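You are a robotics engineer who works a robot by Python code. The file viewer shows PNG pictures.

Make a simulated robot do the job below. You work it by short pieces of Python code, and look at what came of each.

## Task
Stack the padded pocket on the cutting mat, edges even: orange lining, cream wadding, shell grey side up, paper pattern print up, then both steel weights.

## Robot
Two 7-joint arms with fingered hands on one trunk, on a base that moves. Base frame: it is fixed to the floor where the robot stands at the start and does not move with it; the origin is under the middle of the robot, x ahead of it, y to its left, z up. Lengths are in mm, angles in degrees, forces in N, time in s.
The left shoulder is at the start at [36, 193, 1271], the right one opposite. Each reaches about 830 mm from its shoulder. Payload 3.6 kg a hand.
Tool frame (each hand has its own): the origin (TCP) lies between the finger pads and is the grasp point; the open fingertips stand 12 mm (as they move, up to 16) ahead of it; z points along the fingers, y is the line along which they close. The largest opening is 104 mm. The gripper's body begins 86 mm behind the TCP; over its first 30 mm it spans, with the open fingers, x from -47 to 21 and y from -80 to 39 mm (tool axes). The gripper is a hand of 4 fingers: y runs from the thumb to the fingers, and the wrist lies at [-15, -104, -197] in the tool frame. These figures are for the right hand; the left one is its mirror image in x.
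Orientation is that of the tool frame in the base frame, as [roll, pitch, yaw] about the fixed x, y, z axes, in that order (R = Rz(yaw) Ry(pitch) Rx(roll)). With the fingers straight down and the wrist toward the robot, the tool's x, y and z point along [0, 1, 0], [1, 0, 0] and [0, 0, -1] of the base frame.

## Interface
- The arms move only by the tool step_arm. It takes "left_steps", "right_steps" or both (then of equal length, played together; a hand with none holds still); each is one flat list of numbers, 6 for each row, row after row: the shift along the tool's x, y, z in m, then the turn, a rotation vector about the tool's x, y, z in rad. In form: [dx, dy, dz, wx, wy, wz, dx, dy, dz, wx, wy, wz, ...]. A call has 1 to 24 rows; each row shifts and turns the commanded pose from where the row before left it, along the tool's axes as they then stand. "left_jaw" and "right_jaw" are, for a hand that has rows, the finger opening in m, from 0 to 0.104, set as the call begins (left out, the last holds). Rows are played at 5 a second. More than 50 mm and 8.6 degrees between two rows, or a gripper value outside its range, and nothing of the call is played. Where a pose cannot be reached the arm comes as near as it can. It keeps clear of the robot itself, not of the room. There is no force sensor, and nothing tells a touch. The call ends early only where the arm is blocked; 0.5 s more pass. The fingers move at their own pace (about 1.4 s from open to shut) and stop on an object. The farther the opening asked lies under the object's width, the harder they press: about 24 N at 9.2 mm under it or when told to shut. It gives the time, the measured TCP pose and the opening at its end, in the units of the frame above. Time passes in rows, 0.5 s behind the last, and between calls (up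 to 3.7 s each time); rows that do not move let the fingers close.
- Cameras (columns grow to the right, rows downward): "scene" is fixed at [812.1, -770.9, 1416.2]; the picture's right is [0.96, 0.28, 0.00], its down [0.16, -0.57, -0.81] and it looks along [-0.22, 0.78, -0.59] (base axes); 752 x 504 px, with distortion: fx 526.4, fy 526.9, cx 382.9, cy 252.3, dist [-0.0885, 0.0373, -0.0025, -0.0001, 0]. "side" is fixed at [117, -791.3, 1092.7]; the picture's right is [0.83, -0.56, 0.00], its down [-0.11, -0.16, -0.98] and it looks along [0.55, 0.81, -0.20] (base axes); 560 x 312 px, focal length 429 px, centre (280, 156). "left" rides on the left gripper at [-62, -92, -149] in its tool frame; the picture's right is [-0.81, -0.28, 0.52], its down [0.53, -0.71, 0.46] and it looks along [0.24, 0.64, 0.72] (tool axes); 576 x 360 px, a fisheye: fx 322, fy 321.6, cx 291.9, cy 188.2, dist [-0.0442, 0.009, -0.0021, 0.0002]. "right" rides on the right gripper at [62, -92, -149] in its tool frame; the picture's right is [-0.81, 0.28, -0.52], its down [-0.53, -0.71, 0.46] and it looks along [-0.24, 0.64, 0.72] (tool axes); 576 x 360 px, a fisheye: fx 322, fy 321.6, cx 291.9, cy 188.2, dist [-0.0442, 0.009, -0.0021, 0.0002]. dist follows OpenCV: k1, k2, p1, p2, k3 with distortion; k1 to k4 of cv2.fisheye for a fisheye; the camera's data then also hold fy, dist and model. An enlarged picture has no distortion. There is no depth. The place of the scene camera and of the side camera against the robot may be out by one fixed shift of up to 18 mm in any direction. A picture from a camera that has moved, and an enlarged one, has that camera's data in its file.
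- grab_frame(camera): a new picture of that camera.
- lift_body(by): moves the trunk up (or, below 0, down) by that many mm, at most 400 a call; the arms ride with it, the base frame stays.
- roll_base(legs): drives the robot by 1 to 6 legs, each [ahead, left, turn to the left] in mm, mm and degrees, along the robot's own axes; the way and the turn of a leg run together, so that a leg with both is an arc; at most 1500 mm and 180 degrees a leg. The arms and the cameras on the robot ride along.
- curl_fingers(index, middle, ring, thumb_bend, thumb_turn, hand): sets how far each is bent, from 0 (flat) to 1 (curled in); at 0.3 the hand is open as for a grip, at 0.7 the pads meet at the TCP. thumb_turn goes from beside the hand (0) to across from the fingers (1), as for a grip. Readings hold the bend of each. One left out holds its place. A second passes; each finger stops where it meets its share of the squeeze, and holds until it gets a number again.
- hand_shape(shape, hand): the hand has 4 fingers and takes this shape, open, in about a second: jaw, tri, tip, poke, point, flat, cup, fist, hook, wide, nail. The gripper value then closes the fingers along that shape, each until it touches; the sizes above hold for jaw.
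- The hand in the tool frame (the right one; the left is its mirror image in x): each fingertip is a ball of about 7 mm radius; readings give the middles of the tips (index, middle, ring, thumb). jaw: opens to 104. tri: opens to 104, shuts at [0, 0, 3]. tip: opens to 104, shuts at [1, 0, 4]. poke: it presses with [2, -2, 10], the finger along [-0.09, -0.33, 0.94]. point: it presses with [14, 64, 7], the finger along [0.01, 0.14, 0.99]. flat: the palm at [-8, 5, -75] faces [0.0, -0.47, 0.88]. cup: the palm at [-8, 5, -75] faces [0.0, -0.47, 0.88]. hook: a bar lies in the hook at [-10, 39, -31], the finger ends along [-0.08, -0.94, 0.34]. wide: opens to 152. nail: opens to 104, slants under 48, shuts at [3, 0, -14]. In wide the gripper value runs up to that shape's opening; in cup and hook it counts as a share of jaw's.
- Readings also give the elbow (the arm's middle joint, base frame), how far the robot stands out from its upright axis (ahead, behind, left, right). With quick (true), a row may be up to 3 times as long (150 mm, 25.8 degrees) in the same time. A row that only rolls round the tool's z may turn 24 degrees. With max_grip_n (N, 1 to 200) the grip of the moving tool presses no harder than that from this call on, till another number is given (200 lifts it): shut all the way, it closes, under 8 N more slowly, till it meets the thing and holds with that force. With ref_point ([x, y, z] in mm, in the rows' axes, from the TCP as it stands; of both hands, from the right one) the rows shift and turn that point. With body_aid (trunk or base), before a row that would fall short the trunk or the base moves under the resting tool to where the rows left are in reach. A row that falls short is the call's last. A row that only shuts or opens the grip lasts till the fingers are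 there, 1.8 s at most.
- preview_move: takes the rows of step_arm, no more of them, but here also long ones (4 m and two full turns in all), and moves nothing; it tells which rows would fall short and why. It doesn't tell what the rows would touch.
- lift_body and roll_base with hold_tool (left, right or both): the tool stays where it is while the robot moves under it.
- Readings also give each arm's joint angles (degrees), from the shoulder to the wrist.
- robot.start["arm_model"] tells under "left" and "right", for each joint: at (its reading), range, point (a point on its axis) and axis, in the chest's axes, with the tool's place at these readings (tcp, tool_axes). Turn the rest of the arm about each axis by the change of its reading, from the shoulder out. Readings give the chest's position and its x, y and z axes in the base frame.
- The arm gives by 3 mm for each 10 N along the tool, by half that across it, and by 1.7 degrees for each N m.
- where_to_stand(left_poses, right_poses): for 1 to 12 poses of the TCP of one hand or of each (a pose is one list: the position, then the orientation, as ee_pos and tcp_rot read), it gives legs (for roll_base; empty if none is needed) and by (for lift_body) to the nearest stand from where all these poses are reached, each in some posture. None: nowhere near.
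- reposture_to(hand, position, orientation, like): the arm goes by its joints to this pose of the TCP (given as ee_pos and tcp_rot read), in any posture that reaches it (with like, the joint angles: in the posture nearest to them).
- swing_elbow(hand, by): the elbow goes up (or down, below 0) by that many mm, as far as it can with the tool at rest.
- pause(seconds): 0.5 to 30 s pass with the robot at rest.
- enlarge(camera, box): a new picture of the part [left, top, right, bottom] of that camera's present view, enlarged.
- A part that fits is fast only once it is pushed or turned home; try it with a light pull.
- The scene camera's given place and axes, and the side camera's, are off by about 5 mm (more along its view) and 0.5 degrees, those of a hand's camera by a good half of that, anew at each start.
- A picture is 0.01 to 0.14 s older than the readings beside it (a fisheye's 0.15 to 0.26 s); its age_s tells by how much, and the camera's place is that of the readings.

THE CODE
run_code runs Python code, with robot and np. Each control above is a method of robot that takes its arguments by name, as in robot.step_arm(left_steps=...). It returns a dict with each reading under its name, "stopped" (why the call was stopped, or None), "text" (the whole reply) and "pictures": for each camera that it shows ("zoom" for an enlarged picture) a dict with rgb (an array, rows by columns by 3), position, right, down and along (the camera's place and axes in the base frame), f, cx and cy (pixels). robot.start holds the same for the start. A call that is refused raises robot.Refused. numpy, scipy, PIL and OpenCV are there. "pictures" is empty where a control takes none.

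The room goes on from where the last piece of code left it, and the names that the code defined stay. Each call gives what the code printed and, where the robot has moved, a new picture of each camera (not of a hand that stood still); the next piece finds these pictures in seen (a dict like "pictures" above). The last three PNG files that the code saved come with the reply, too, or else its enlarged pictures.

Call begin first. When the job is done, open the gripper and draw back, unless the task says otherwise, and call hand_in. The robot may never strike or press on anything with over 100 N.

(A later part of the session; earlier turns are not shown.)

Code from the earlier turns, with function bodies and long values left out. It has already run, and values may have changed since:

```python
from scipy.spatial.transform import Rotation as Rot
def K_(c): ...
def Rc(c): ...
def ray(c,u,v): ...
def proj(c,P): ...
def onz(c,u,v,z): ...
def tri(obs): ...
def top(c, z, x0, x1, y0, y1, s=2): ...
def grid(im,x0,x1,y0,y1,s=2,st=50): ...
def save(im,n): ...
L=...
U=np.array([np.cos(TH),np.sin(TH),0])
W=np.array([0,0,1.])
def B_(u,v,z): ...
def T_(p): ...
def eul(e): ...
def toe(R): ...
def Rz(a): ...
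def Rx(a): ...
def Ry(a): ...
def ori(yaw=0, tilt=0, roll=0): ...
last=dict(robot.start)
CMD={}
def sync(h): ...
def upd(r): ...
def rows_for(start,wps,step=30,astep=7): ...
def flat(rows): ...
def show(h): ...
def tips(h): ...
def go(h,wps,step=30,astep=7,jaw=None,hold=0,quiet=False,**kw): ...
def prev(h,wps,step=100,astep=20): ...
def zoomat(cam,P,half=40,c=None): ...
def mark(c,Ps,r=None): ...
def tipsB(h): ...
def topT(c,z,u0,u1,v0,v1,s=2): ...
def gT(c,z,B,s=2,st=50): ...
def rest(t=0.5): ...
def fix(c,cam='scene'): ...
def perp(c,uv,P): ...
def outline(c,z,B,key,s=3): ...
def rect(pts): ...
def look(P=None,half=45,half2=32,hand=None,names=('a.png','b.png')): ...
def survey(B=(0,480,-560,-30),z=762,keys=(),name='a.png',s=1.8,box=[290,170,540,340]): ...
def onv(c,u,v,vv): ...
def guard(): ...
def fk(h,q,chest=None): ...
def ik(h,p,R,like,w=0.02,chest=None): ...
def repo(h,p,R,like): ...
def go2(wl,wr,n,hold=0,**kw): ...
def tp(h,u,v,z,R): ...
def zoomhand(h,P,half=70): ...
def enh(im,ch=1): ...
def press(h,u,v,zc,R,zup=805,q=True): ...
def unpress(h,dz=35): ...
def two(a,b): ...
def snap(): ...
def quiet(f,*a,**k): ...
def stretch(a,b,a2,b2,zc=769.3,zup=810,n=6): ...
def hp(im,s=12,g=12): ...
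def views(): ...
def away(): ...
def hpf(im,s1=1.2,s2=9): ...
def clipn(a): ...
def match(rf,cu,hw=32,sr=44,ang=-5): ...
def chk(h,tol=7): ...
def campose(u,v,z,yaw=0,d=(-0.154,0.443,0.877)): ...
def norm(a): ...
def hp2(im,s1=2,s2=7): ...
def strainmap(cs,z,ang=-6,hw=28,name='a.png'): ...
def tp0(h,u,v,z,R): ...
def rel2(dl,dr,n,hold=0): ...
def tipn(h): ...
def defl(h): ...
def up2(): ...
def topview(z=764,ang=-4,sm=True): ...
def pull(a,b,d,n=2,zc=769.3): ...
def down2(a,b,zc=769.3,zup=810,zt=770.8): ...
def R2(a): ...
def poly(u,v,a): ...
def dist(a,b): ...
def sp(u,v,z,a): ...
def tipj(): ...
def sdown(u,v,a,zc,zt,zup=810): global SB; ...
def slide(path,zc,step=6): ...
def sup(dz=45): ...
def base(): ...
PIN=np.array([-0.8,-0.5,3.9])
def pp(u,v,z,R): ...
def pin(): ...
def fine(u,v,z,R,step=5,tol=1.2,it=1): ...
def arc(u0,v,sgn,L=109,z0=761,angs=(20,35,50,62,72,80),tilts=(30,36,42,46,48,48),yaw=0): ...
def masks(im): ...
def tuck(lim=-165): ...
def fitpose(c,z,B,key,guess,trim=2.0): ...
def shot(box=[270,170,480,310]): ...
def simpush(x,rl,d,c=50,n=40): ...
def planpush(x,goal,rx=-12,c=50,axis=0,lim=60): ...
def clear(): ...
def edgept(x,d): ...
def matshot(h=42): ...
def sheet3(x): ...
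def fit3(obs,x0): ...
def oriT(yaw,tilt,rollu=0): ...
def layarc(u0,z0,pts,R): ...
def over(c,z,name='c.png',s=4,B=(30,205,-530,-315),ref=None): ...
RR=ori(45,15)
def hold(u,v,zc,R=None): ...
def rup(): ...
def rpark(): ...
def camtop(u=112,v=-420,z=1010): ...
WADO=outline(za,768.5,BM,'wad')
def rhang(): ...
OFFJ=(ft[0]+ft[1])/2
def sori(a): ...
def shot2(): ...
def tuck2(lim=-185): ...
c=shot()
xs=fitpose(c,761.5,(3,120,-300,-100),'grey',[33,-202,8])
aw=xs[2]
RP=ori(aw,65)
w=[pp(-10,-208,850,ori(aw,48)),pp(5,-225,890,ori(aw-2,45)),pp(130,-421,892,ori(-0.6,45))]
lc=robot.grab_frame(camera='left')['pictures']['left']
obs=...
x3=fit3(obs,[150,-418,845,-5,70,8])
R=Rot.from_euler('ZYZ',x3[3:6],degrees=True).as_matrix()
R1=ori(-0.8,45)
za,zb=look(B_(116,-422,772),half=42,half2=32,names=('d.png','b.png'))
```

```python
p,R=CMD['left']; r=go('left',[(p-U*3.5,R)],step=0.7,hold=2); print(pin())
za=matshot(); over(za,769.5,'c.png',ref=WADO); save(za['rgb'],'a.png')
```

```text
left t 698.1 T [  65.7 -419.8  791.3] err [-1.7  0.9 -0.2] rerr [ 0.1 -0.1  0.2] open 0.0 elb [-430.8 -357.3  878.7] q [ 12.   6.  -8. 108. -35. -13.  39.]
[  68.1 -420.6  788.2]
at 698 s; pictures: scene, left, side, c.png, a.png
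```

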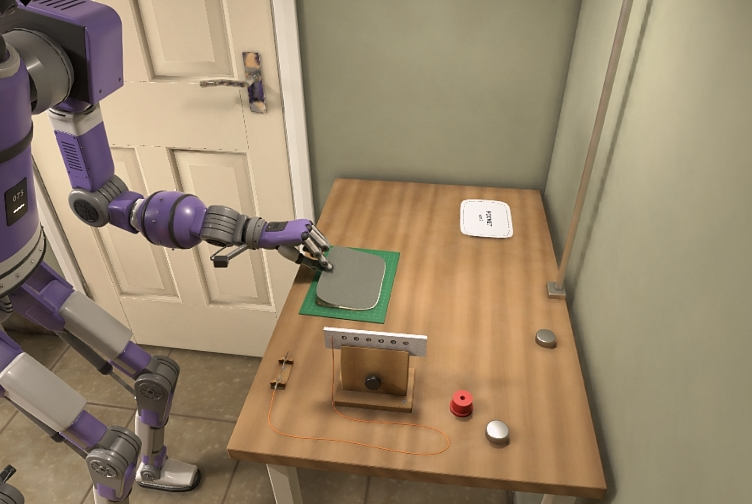

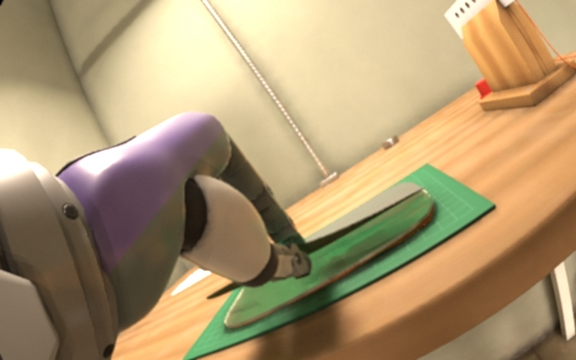

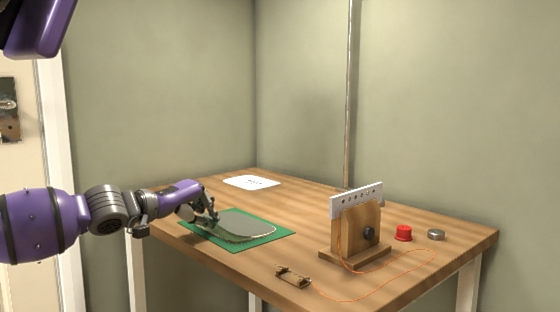

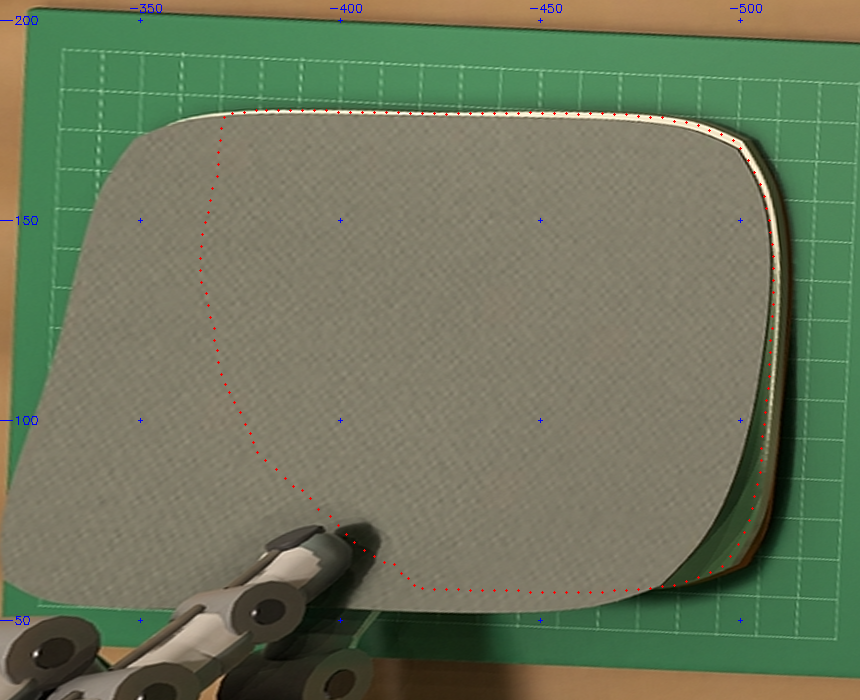

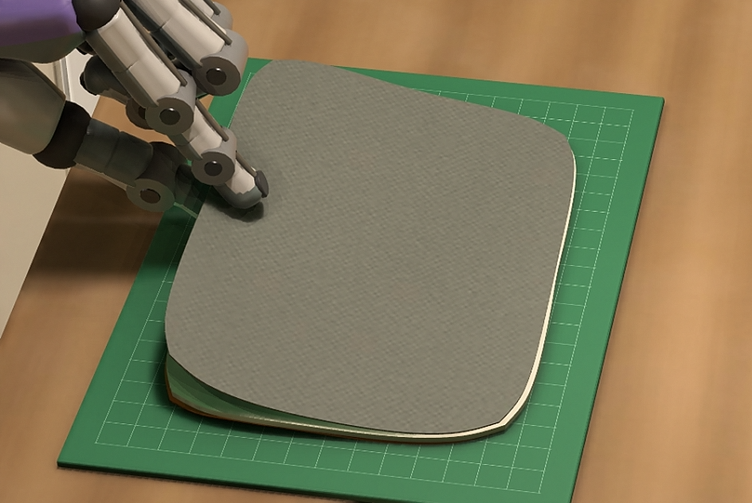

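```python
def rraise():
    q0=np.array(last['right_joint angles']); p,_=tp0('right',-85,-760,835,RR)
    q1,e=ik('right',p,RR,[0,20,0,130,40,-55,-20])
    pa=np.array([T_(fk('right',q0+(q1-q0)*s)[0]) for s in np.linspace(0,1,11)]); assert e<1 and pa[:,0].max()<-70
    repo('right',p,RR,q1)
    go('right',[tp0('right',-10,-640,880,RR)],step=20); assert chk('right')
    go('right',[tp0('right',110,-500,860,RR),tp0('right',142,-462,820,RR)],step=20); assert chk('right')
rraise(); print(pin())
hold(150,-432,772.3)
za=matshot(); save(za['rgb'],'a.png')
p,R=CMD['left']
r=go('left',[(p+W*3,R)],jaw=13,hold=4); print(tips('left')[[0,3]])
r=go('left',[(p+W*1-U*14,R),(p-U*32,R),(p-U*60+W*10,R)],step=3); print(tips('left')[[0,3]])
zb=matshot(); save(zb['rgb'],'b.png')
zr=zoomhand('right',B_(100,-422,768),130); save(zr['rgb'],'c.png')
```

```text
right t 701.0 T [ -84.4 -761.8  837.4] err [0. 0. 0.] rerr [0. 0. 0.] open 0.0 elb [-452.7 -958.8  942.7] q [  4.  36.   8. 134.  61. -60. -28.]
right t 703.0 T [  -7.6 -643.2  883.4] err [ 2.  -1.5  0.8] rerr [-0.  -0.1 -0.1] open 0.0 elb [-319.  -889.9  897.2] q [ 34.  23. -16. 130.  39. -75.  -9.]
right t 706.3 T [ 141.7 -462.9  825.4] err [-0.6  0.7  2.8] rerr [-0.2  0.2 -0.3] open 0.0 elb [-166.6 -774.4  954. ] q [ 66.   4. -46.  77.  31. -50.  -0.]
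[  68.2 -420.8  788.2]
hover [ 150.3 -432.7  783.5]
hold [ 149.1 -432.2  773.3] [0.7 0.3 0.5]
left t 711.7 T [  65.5 -419.8  794. ] err [-1.9  0.9 -0.5] rerr [ 0.1 -0.1  0.2] open 13.1 elb [-434.9 -353.5  874.5] q [ 12.   7.  -8. 109. -34. -14.  39.]
[[  77.2 -420.7  800.6]
 [  57.1 -419.7  781.4]]
left t 716.4 T [   6.8 -417.9  801.5] err [-0.6  2.8 -0. ] rerr [ 0.1 -0.1  0.2] open 13.1 elb [-494.5 -358.8  889. ] q [  0.   6.  -6. 118. -36. -12.  38.]
[[  18.4 -418.8  808.1]
 [  -0.7 -417.7  789.3]]
at 716 s; pictures: scene, right, left, side, a.png, b.png, c.png
```

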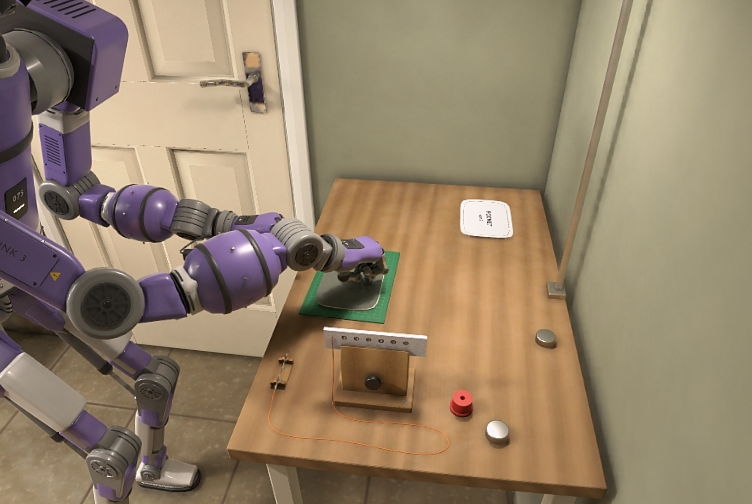

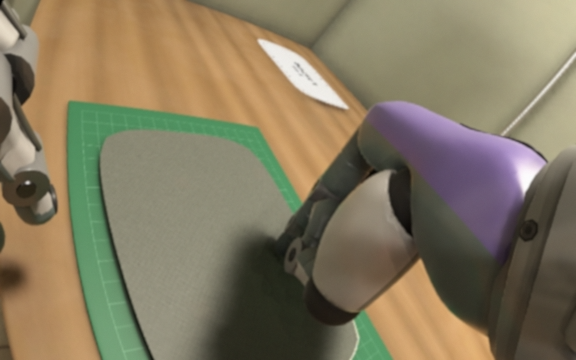

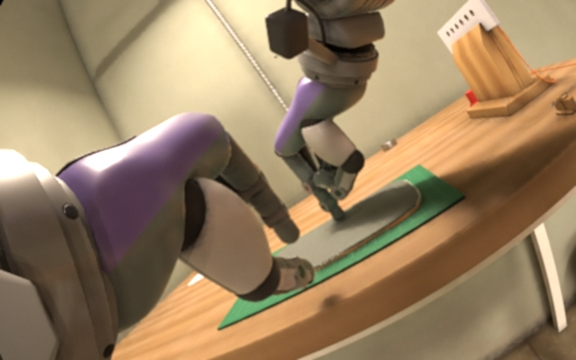

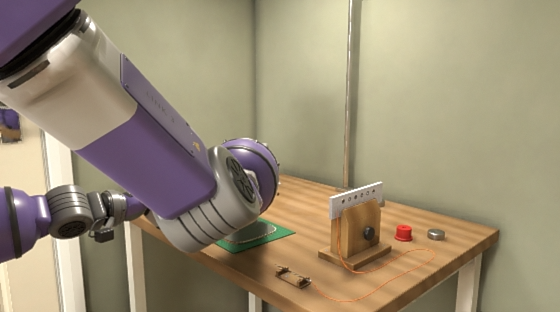

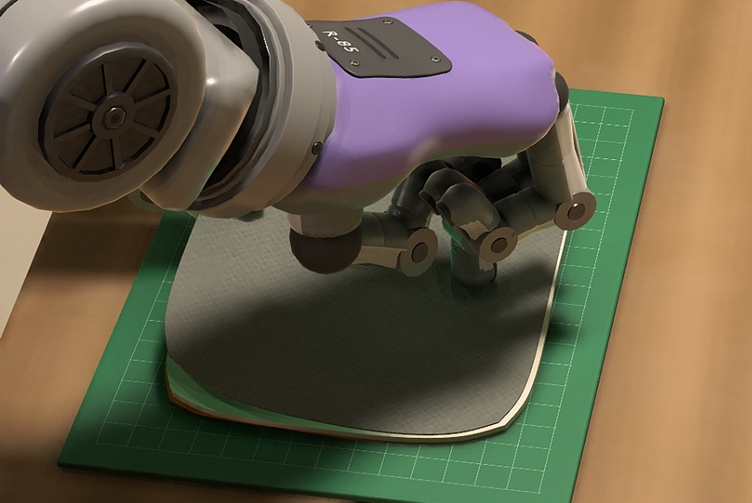

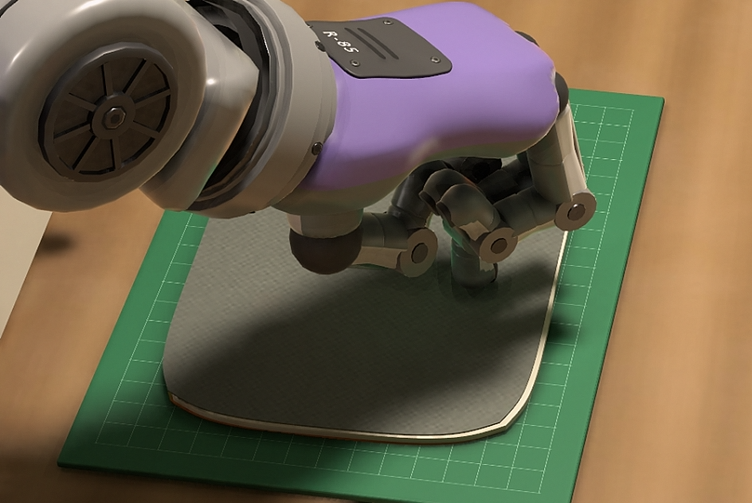

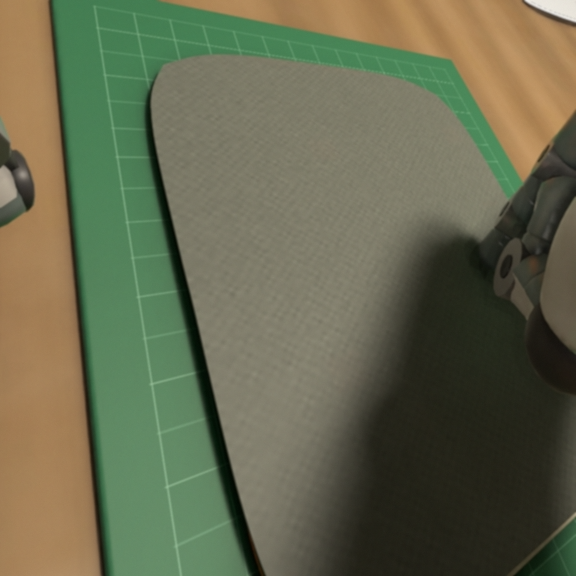

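```python
import inspect
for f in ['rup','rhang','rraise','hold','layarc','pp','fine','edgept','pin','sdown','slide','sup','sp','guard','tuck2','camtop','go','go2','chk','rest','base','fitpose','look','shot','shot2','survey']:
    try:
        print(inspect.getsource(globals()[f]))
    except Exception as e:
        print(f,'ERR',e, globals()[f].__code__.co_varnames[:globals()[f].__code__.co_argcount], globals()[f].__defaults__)
show()
```

```text
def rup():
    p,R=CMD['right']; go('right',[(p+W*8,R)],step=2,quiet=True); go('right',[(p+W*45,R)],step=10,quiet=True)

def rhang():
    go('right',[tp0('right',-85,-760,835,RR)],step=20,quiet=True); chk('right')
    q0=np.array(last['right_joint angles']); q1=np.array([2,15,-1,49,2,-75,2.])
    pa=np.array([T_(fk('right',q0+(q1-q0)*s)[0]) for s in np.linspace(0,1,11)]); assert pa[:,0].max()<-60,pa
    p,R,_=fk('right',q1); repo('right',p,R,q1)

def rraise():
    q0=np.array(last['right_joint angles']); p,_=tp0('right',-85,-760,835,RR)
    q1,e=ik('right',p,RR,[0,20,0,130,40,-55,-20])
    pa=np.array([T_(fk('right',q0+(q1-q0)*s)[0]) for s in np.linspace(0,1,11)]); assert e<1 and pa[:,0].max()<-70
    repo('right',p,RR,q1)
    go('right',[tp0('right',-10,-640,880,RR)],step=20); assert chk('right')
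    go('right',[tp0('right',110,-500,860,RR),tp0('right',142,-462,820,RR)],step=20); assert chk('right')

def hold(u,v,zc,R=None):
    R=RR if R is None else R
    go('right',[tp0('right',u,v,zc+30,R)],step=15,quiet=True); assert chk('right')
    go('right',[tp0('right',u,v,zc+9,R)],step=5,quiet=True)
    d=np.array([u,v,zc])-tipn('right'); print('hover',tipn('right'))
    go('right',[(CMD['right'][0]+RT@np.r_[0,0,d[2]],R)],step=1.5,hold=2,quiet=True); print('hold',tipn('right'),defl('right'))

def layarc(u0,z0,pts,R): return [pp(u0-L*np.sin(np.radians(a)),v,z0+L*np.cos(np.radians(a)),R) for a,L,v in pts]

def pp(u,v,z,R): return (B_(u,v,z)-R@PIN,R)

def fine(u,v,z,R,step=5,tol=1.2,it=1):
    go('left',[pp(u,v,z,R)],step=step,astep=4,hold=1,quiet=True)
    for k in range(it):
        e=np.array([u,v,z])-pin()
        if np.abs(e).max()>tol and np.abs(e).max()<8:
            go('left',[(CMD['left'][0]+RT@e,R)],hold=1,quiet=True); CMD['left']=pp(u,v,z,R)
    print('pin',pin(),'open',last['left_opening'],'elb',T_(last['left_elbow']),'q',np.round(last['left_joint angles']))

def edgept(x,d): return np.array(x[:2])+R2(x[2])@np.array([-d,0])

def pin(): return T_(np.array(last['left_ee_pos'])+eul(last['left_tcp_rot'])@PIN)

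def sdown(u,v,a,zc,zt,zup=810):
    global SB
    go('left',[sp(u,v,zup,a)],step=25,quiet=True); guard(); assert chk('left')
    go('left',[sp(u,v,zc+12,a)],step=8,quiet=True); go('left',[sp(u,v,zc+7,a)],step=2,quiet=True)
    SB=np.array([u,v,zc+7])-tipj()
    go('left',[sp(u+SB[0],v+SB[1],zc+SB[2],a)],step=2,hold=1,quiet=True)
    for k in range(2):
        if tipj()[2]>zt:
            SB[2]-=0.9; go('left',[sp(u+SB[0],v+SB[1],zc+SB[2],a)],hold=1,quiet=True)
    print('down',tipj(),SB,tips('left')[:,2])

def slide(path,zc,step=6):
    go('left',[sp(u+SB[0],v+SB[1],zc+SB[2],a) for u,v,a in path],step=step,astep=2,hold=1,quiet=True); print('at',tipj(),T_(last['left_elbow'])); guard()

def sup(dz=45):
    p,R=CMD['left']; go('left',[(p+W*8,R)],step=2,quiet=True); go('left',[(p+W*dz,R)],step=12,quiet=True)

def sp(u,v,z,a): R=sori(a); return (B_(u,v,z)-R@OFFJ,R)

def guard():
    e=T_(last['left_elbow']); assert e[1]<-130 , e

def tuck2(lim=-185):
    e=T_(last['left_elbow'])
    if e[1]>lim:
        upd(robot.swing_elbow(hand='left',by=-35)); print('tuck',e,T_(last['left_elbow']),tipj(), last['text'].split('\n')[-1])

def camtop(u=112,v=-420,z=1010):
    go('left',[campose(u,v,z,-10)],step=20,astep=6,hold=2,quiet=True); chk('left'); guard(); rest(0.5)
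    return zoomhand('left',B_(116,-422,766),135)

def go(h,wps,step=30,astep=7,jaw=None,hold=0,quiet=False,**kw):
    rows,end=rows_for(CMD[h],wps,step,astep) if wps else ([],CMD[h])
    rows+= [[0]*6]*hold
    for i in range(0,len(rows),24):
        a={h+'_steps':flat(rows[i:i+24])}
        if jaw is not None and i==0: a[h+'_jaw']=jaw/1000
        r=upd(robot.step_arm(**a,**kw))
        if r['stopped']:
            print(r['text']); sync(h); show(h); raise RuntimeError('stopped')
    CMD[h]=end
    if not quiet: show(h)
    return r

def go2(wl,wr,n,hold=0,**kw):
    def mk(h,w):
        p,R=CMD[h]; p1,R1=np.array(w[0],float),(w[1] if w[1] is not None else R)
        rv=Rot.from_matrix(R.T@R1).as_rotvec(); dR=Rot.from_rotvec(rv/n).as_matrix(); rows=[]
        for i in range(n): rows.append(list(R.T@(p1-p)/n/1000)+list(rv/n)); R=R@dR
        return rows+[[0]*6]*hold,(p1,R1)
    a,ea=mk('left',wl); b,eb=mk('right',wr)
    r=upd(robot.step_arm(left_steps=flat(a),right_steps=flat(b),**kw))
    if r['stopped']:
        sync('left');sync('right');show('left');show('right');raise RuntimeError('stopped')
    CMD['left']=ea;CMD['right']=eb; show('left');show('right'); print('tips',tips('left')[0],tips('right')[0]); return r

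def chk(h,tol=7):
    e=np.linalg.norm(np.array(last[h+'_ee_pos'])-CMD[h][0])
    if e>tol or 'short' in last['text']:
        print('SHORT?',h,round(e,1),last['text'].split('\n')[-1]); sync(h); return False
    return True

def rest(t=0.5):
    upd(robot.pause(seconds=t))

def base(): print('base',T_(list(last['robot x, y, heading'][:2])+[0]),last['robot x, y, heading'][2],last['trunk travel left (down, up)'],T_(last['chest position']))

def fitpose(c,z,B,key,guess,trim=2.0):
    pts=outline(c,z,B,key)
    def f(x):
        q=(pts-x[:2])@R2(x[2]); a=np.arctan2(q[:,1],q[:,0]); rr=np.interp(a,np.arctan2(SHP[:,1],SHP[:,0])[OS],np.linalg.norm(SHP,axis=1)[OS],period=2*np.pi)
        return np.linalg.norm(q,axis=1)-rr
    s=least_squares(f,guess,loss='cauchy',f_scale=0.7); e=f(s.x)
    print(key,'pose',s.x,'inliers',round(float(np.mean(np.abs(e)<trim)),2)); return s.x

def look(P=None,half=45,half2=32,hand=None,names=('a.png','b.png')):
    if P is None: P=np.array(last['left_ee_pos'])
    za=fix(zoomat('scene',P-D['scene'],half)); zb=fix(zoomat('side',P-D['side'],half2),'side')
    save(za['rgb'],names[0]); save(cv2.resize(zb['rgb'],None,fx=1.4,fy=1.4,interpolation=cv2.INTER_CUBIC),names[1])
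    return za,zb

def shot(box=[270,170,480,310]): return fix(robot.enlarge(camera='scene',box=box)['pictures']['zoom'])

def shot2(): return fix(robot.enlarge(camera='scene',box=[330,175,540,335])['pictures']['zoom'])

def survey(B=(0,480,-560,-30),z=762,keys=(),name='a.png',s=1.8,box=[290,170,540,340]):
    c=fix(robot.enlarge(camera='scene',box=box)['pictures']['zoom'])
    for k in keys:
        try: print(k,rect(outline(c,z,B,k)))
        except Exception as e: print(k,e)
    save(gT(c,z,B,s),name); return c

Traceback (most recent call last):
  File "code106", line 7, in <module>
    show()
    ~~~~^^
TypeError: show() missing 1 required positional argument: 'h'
at 716 s; pictures: none, as the robot has not moved
```

```python
rup(); show('right'); rhang(); print(T_(last['right_elbow']))
go('left',[(B_(30,-400,850),ori(0,20))],step=15); chk('left'); guard()
c=camtop(); save(c['rgb'],'a.png')
save(gT(c,769.5,(20,215,-540,-300),3.2),'b.png')
look(B_(116,-422,768),120,90,names=('c.png','d.png'))
save(c['rgb'],'a.png');save(gT(c,769.5,(20,215,-540,-300),3.2),'b.png')
```

```text
right t 718.7 T [ 149.8 -434.3  818.9] err [-0.6 -0.7  1.2] rerr [-0.3  0.  -0.1] open 0.0 elb [-156.9 -754.8  966.9] q [ 70.   1. -51.  70.  31. -46.   3.]
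Traceback (most recent call last):
  File "code107", line 1, in <module>
    rup(); show('right'); rhang(); print(T_(last['right_elbow']))
                          ~~~~~^^
  File "code96", line 7, in rhang
    pa=np.array([T_(fk('right',q0+(q1-q0)*s)[0]) for s in np.linspace(0,1,11)]); assert pa[:,0].max()<-60,pa
                                                                                        ^^^^^^^^^^^^^^^^^
AssertionError: [[  -85.9  -762.3   836.4]
 [  -57.7  -813.6   792. ]
 [  -47.1  -868.    745.2]
 [  -56.7  -921.2   696.2]
 [  -87.9  -968.4   646.4]
 [ -140.1 -1004.8   598.4]
 [ -210.9 -1026.2   555.7]
 [ -296.4 -1029.5   522.5]
 [ -390.7 -1013.6   502.9]
 [ -487.6  -979.6   500.2]
 [ -580.1  -930.2   516.5]]
at 723 s; pictures: scene, right, side
```

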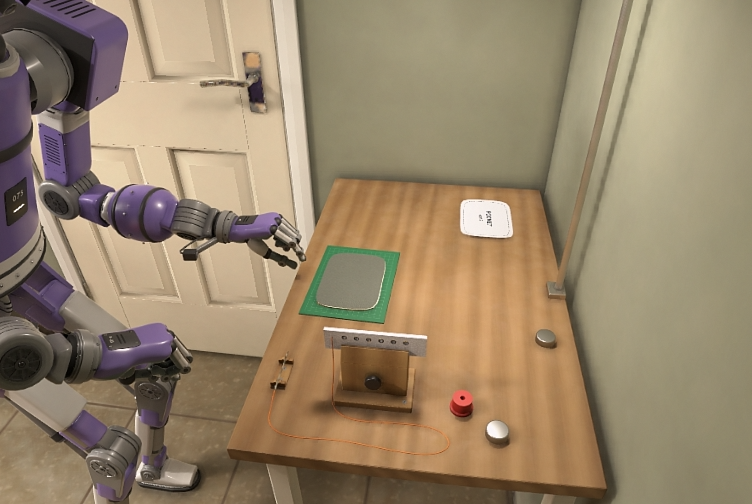

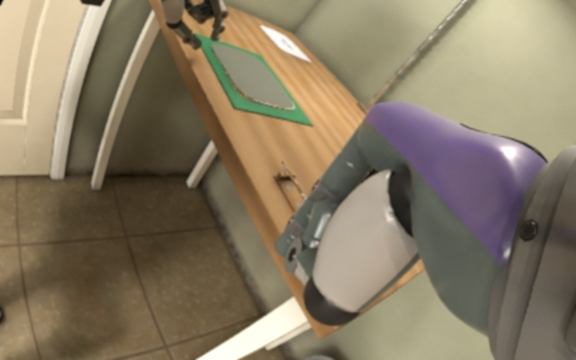

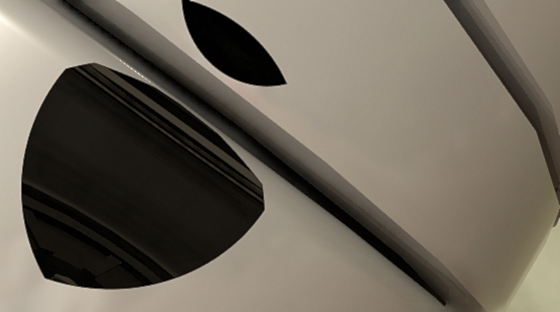

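```python
show('right'); base()
print(last['text'])
```

```text
right t 723.4 T [ -84.8 -762.3  837. ] err [-0.1 -0.6 -0.6] rerr [-0.4  0.1 -0.1] open 0.0 elb [ -372.3 -1075.   1103.8] q [ 15.  78. -26. 134.  41. -21.  16.]
base [-448.1 -578.8    0. ] 9.1 [-415.0, 121.0] [-397.7 -580.  1191.3]
t: 723.4
left_ee_pos: [423.6, -18.4, 801.1]
left_tcp_rot: [135.1, -0.1, 98.2]
left_opening: 13.1
left_shape: tip
left_bend: [0.65, 0.93, 0.95, 0.66, 1.0]
left_fingertips: [[-0.7, 12.9, 3.6], [9.0, -4.6, -47.1], [24.7, -6.9, -55.4], [0.0, -13.9, 3.4]]
left_joint angles: [0.5, 5.4, -6.3, 117.8, -35.9, -11.5, 38.3]
left_elbow: [-77.8, -42.1, 889.4]
right_ee_pos: [388.2, -373.0, 837.0]
right_tcp_rot: [164.6, -0.1, 144.3]
right_opening: 0.0
right_shape: poke
right_bend: [0.71, 0.93, 0.95, 1.0, 1.0]
right_fingertips: [[1.5, 0.8, 3.2], [-9.4, -4.5, -46.9], [-25.2, -7.2, -55.1], [6.8, -3.8, -40.9]]
right_joint angles: [15.0, 78.4, -26.2, 133.7, 40.8, -20.6, 15.9]
right_elbow: [154.4, -727.7, 1103.8]
right joints allow a turn about the tool's z of: [40.0, 0.0]
trunk travel left (down, up): [-415.0, 121.0]
robot x, y, heading: [0.2, -250.0, 9.1]
stands out: [475.0, 260.0, 287.0, 568.0]
chest position: [50.1, -243.1, 1191.3]
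chest axes: [[0.8803, 0.1413, -0.453], [-0.1585, 0.9874, 0.0], [0.4472, 0.0718, 0.8915]]
at 723 s; pictures: none, as the robot has not moved
```

```python
upd(robot.swing_elbow(hand='right',by=-170)); sync('right'); show('right'); print(last['text'].split('\n')[-1])
q0=np.array(last['right_joint angles']); q1=np.array([2,15,-1,49,2,-75,2.])
for s in np.linspace(0,1,11):
    p,R,pts=fk('right',q0+(q1-q0)*s); print(T_(p),T_(pts[3]))
```

```text
right t 725.1 T [ -84.8 -762.5  836.9] err [0. 0. 0.] rerr [0. 0. 0.] open 0.0 elb [-457.  -953.5  939.4] q [  3.  35.   9. 134.  61. -60. -30.]
chest axes: [[0.8803, 0.1412, -0.4528], [-0.1585, 0.9874, -0.0001], [0.4471, 0.0718, 0.8916]]
[ -85.6 -762.6  836.3] [-456.5 -953.3  938. ]
[ -90.5 -799.   775. ] [-459.5 -944.   932.4]
[-110.2 -832.2  714.4] [-462.3 -934.6  927. ]
[-143.7 -861.2  657.4] [-465.1 -924.9  922. ]
[-189.3 -885.1  606.4] [-467.8 -915.1  917.4]
[-245.  -903.6  563.8] [-470.3 -905.1  913.1]
[-308.1 -916.9  531.2] [-472.7 -894.9  909.1]
[-376.  -925.3  509.9] [-475.  -884.5  905.4]
[-445.8 -929.7  500.5] [-477.2 -874.   902.2]
[-514.7 -930.9  502.9] [-479.2 -863.4  899.2]
[-580.2 -930.1  516.6] [-481.  -852.6  896.7]
at 725 s; pictures: scene, side
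```

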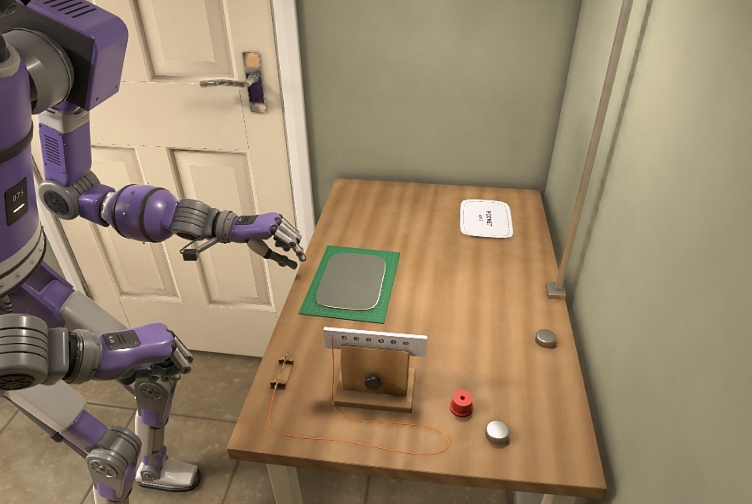

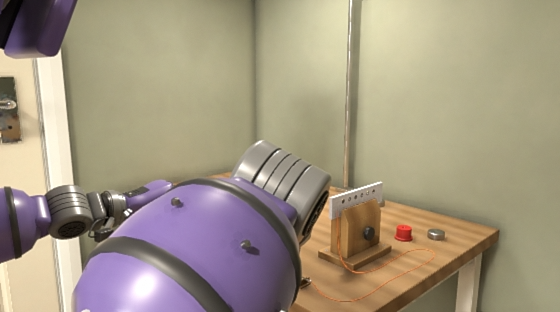

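```python
p,R,_=fk('right',q1); repo('right',p,R,q1)
go('left',[(B_(30,-400,850),ori(0,20))],step=15); chk('left'); guard()
c=camtop()
look(B_(116,-422,768),120,90,names=('c.png','d.png'))
save(c['rgb'],'a.png');save(gT(c,769.5,(20,215,-540,-300),3.2),'b.png')
```

```text
right t 727.9 T [-580.4 -929.8  515.6] err [0. 0. 0.] rerr [0. 0. 0.] open 0.0 elb [-482.  -851.7  900.3] q [  2.  16.  -2.  49.   3. -75.   2.]
left t 729.2 T [  27.2 -398.   848.9] err [-2.8  2.  -1.1] rerr [ 0.4 -0.4  0.3] open 13.1 elb [-375.2 -245.6  901.5] q [ 22.  28. -15. 131.  -1. -66.  32.]
at 732 s; pictures: scene, right, left, side, d.png, a.png, b.png
```

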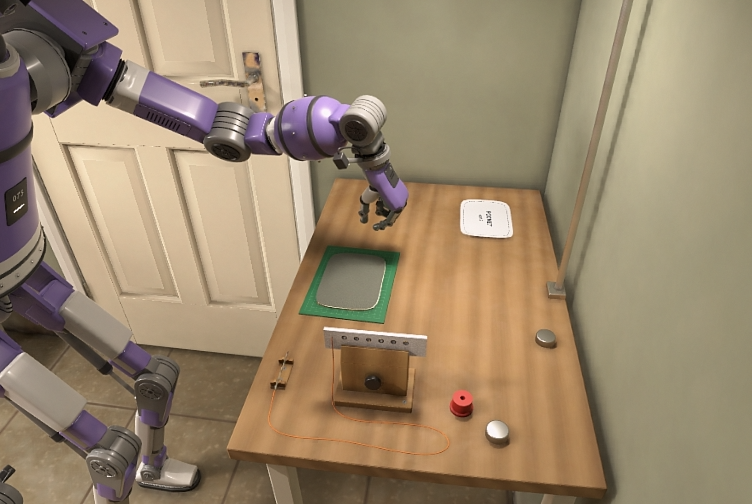

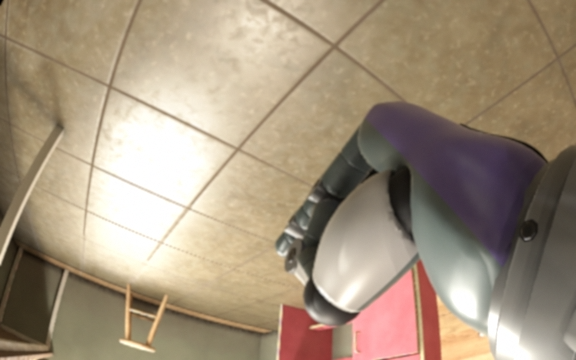

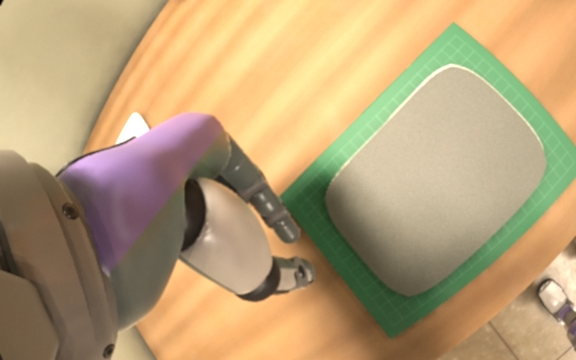

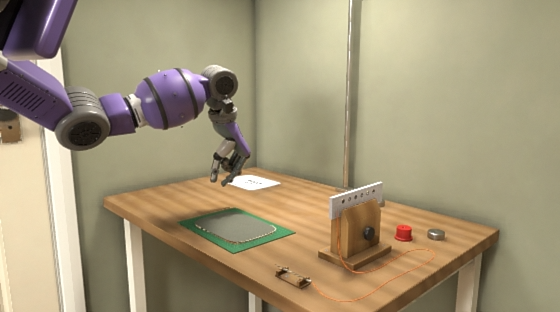

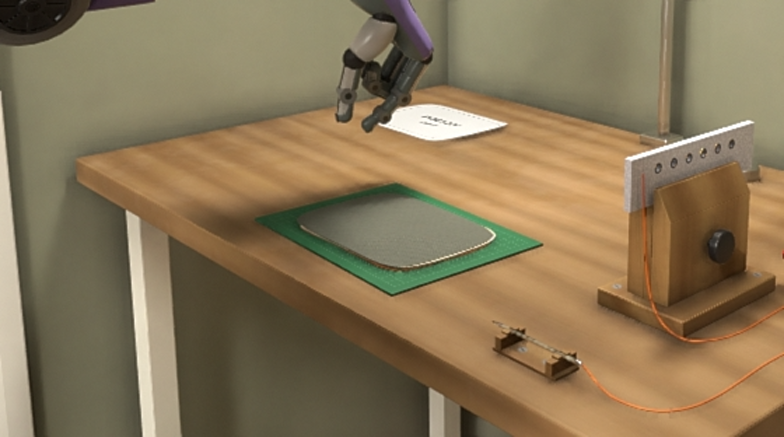

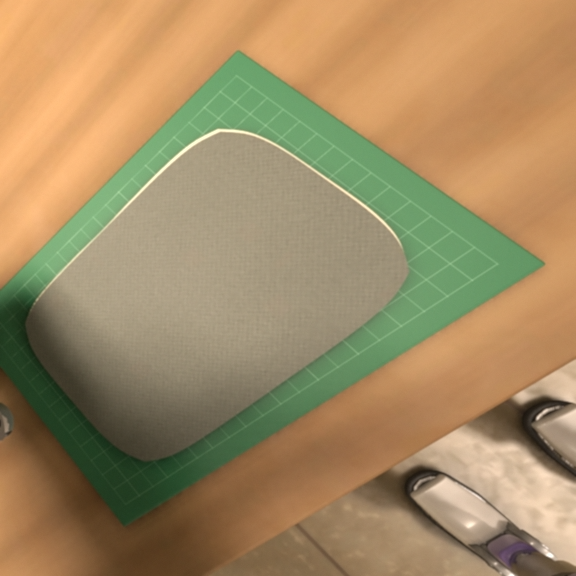

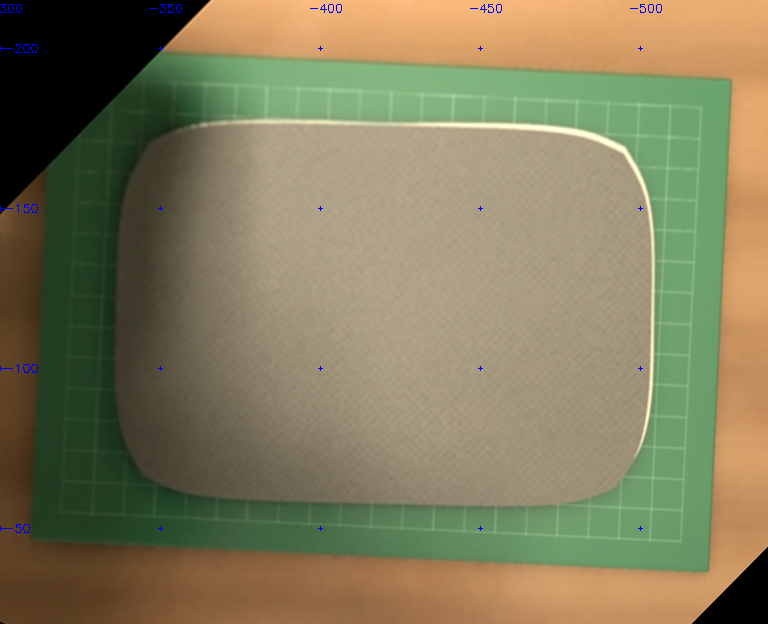

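```python
show('left')
print(OFFJ,PIN,L if 'L' in globals() else None)
go('left',[(B_(60,-300,900),sori(5))],step=15); chk('left'); guard()
upd(robot.hand_shape(shape='jaw',hand='left'))
go('left',[],jaw=104,hold=3,max_grip_n=200)
upd(robot.roll_base(legs=[[150,0,0]])); print(last['text'].split('\n')[-1]); sync('left'); sync('right'); base(); show('left'); show('right')
c=survey(B=(280,500,-290,-30),z=761,keys=('pat',),s=3,box=[430,175,550,265])
x=fitpose(c,761,(280,500,-290,-30),'pat',[389,-152,0])
```

```text
left t 732.0 T [ 144.1 -335.   846.9] err [-1.1  1.8 -0.3] rerr [ 0.1 -0.2 -0. ] open 13.1 elb [-140.2 -289.7 1004.5] q [ 76.  21. -27.  69.  26. -98.   2.]
[ 2.1 59.2  3.5] [-0.8 -0.5  3.9] None
left t 734.0 T [  59.8 -298.6  899.3] err [-0.2  1.4 -0.7] rerr [ 0.1 -0.2  0.1] open 13.1 elb [-238.3 -219.   958. ] q [  52.   33.   -8.  111.   30. -104.   21.]
left t 735.6 T [  59.9 -298.4  899.6] err [-0.1  1.6 -0.4] rerr [ 0.2 -0.2  0.1] open 98.1 elb [-238.3 -219.   958. ] q [  53.   33.   -9.  111.   30. -104.   21.]
chest axes: [[0.88, 0.1412, -0.4535], [-0.1584, 0.9874, 0.0], [0.4477, 0.0719, 0.8913]]
base [-296.2 -580.6    0. ] 8.9 [-415.0, 121.0] [-246.8 -579.8 1192.7]
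left t 737.5 T [ 208.6 -298.   898.2] err [0. 0. 0.] rerr [0. 0. 0.] open 98.1 elb [ -89.3 -219.5  955.4] q [  53.   33.   -9.  111.   30. -104.   21.]
right t 737.5 T [-430.  -929.4  516.9] err [0. 0. 0.] rerr [0. 0. 0.] open 0.0 elb [-332.1 -854.3  895.1] q [  2.  16.  -2.  49.   3. -75.   2.]
pat [ 389.8 -146.7  119.7  162.7    0. ]
pat pose [ 389.9 -149.8   -0.2] inliers 0.8
at 738 s; pictures: scene, right, left, side, a.png
```

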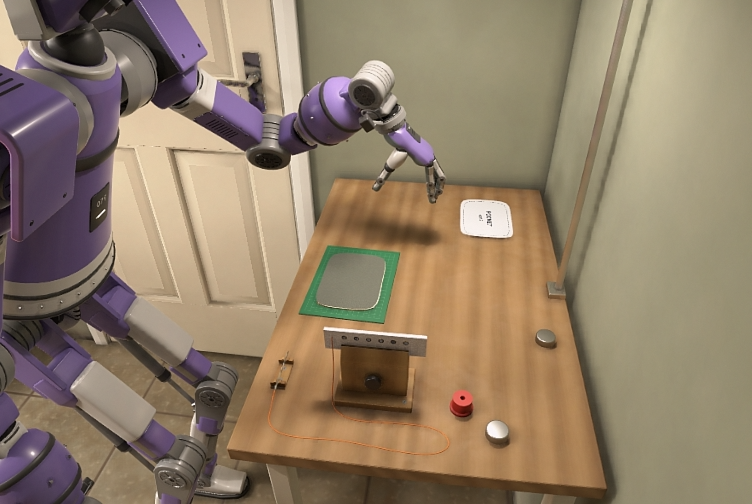

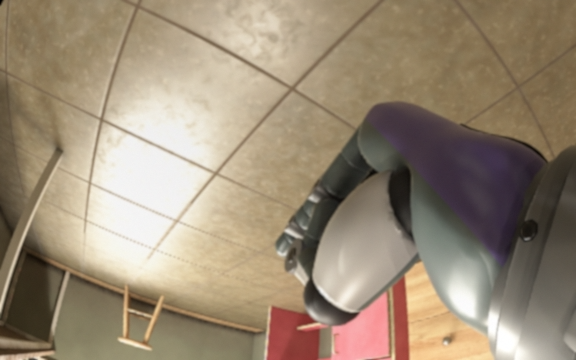

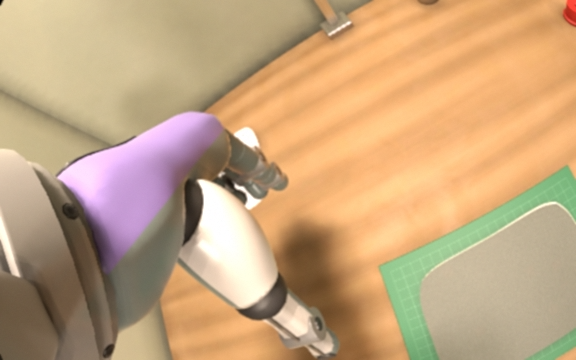

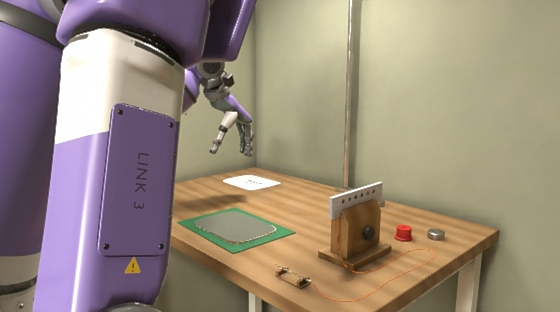

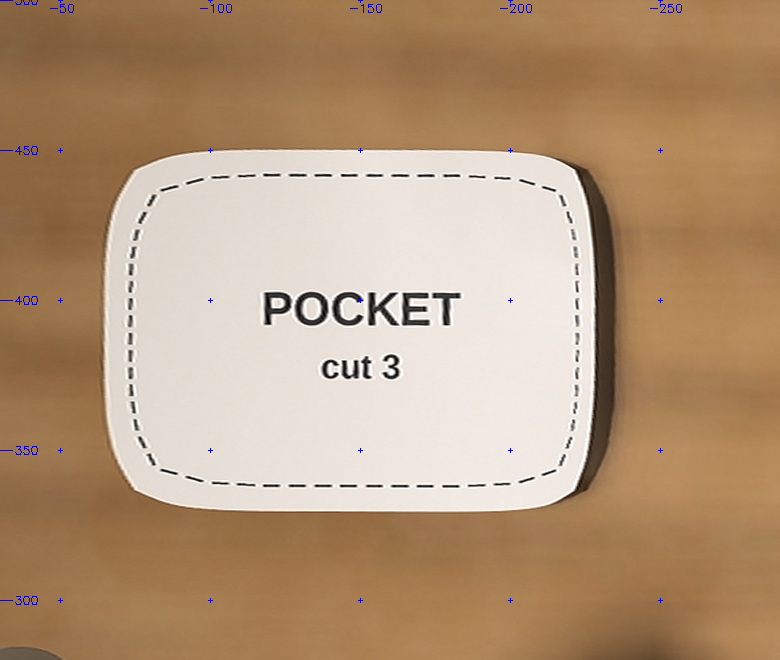

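```python
go('left',[sp(330,-230,860,8)],step=15); chk('left'); guard()
tuck2(-230); sync('left')
go('left',[sp(390,-151,815,8)],step=15); chk('left'); guard()
print(tipj(),tips('left'))
look(B_(390,-151,775),110,80)
```

```text
left t 742.0 T [ 274.  -241.3  876.9] err [ 0.8 -1.   2.8] rerr [-0.1  0.  -0.2] open 98.1 elb [ -62.4 -221.2  978.3] q [ 60.  33. -10.  89.  28. -92.  13.]
tuck [ -62.4 -221.2  978.3] [ -39.3 -301.6  947.7] [ 330.7 -229.9  862.1] chest axes: [[0.8804, 0.1412, -0.4527], [-0.1585, 0.9874, -0.0002], [0.447, 0.0719, 0.8916]]
left t 745.5 T [ 332.6 -161.   828.3] err [-0.6  0.3 -0.8] rerr [-0.   0.  -0.2] open 98.1 elb [  -1.5 -274.  1002.5] q [ 73.  21.  11.  55.  10. -77. -14.]
[ 389.4 -150.5  814.2] [[ 386.2 -157.5  813.8]
 [ 388.7 -142.2  814. ]
 [ 387.5 -125.4  818. ]
 [ 274.6 -169.6  836.9]]
at 746 s; pictures: scene, left, side, a.png, b.png
```

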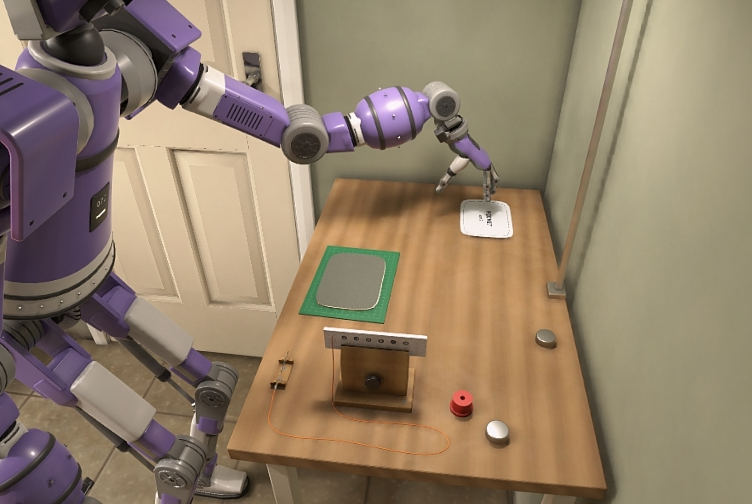

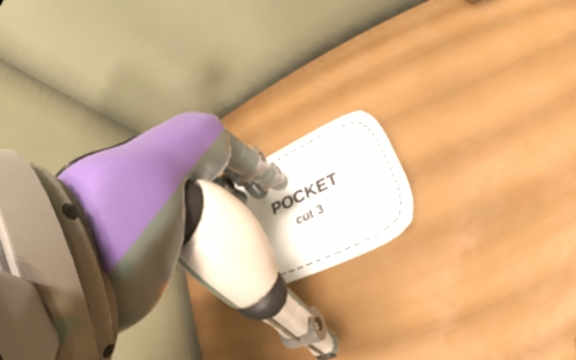

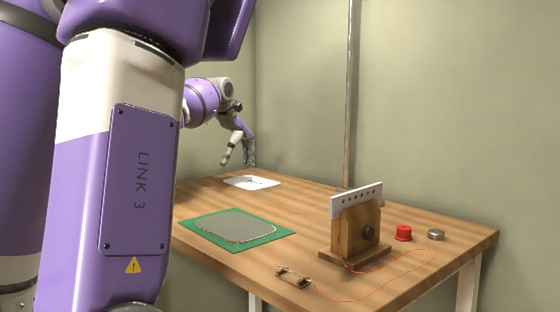

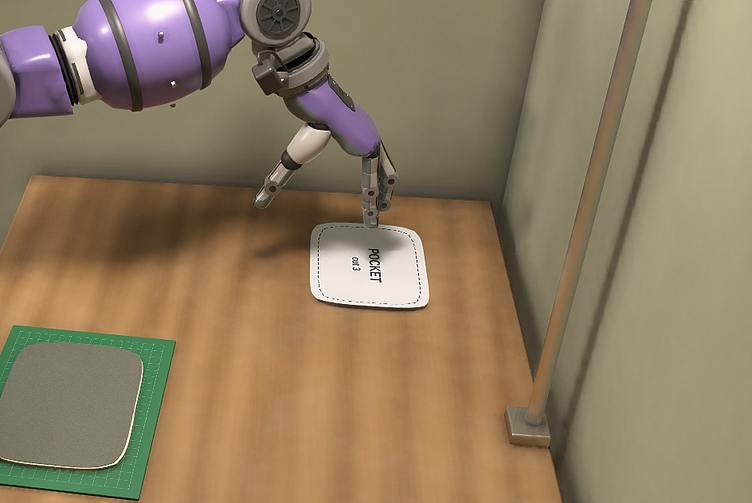

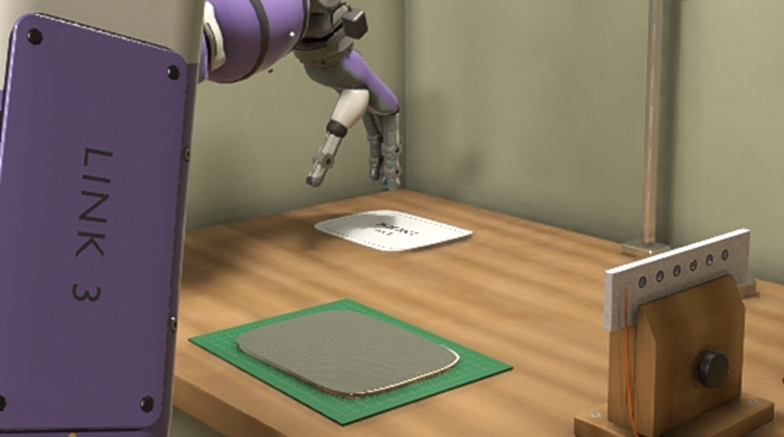

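```python
sdown(388,-151,8,765.5,768.3,zup=800)
slide([(350,-165,8)],765.5,step=4)
c=survey(B=(230,480,-300,-40),z=761,keys=('pat',),s=3,box=[410,175,550,275])
x=fitpose(c,761,(230,480,-300,-40),'pat',[352,-164,0])
```

```text
down [ 389.5 -149.7  768.1] [-0.   1.8  0.3] [767.7 768.7 772.  789.8]
at [ 352.  -163.3  767.9] [ -43.5 -278.8  956.3]
pat [ 353.5 -159.3  119.7  162.7    0. ]
pat pose [ 353.2 -161.9    0.6] inliers 0.41
at 755 s; pictures: scene, left, side, a.png
```

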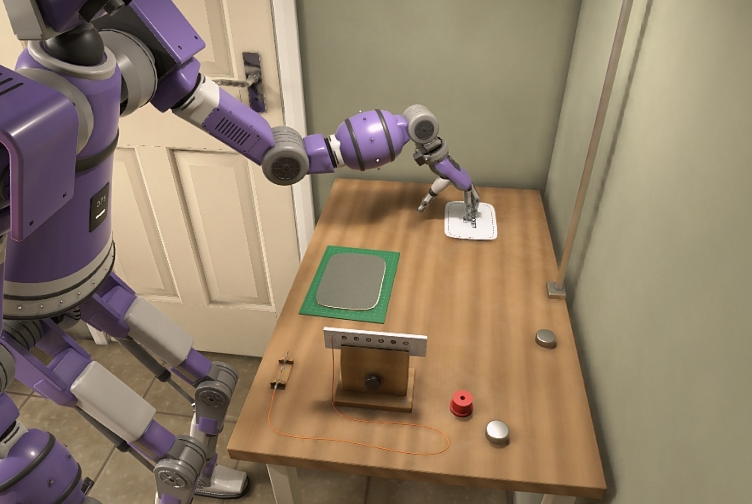

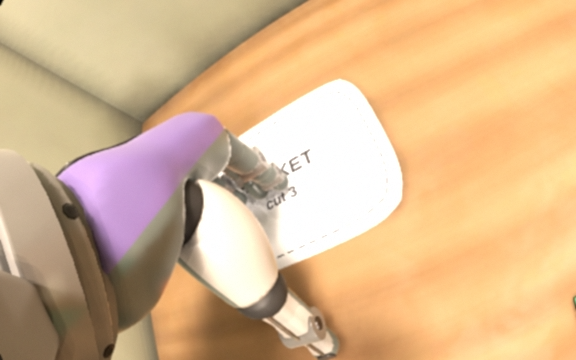

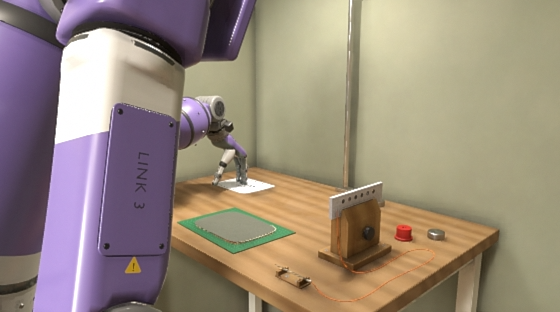

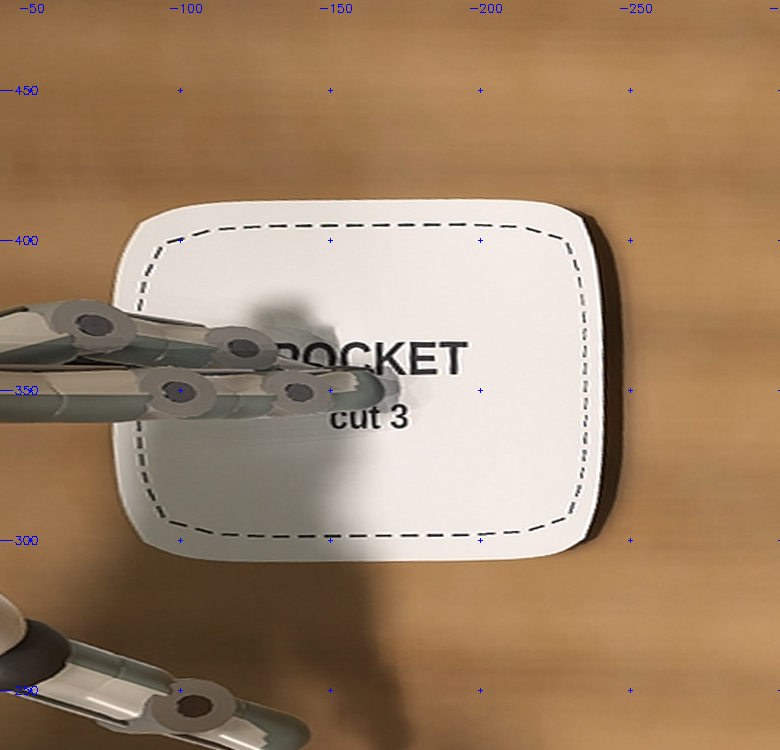

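```python
slide([(290,-190,8),(230,-203,8)],765.5,step=6)
slide([(190,-203,8)],765.5,step=6)
sup(45)
upd(robot.roll_base(legs=[[-150,0,0]],hold_tool='left')); print(last['text'].split('\n')[-1]); sync('left'); sync('right'); base(); show('left')
c=survey(B=(80,330,-340,-80),z=761,keys=('pat',),s=3,box=[340,175,480,275])
x=fitpose(c,761,(80,330,-300,-80),'pat',[192,-202,0])
```

```text
at [ 230.6 -200.9  768.5] [-150.6 -299.4  892.4]
at [ 191.9 -201.7  768.2] [-186.6 -301.3  883.2]
chest axes: [[0.8801, 0.1412, -0.4532], [-0.1585, 0.9874, 0.0], [0.4475, 0.0718, 0.8914]]
base [-446.8 -579.3    0. ] 9.2 [-415.0, 121.0] [-396.3 -579.5 1191.6]
left t 767.5 T [ 134.6 -211.8  823.3] err [0. 0. 0.] rerr [0. 0. 0.] open 102.9 elb [-196.2 -289.8  945.7] q [ 59.  17.  11.  79.  10. -88.  -8.]
pat [ 189.2 -198.8  119.9  163.2    3.4]
pat pose [ 189.3 -201.6    3.4] inliers 0.47
at 767 s; pictures: scene, right, left, side, a.png
```

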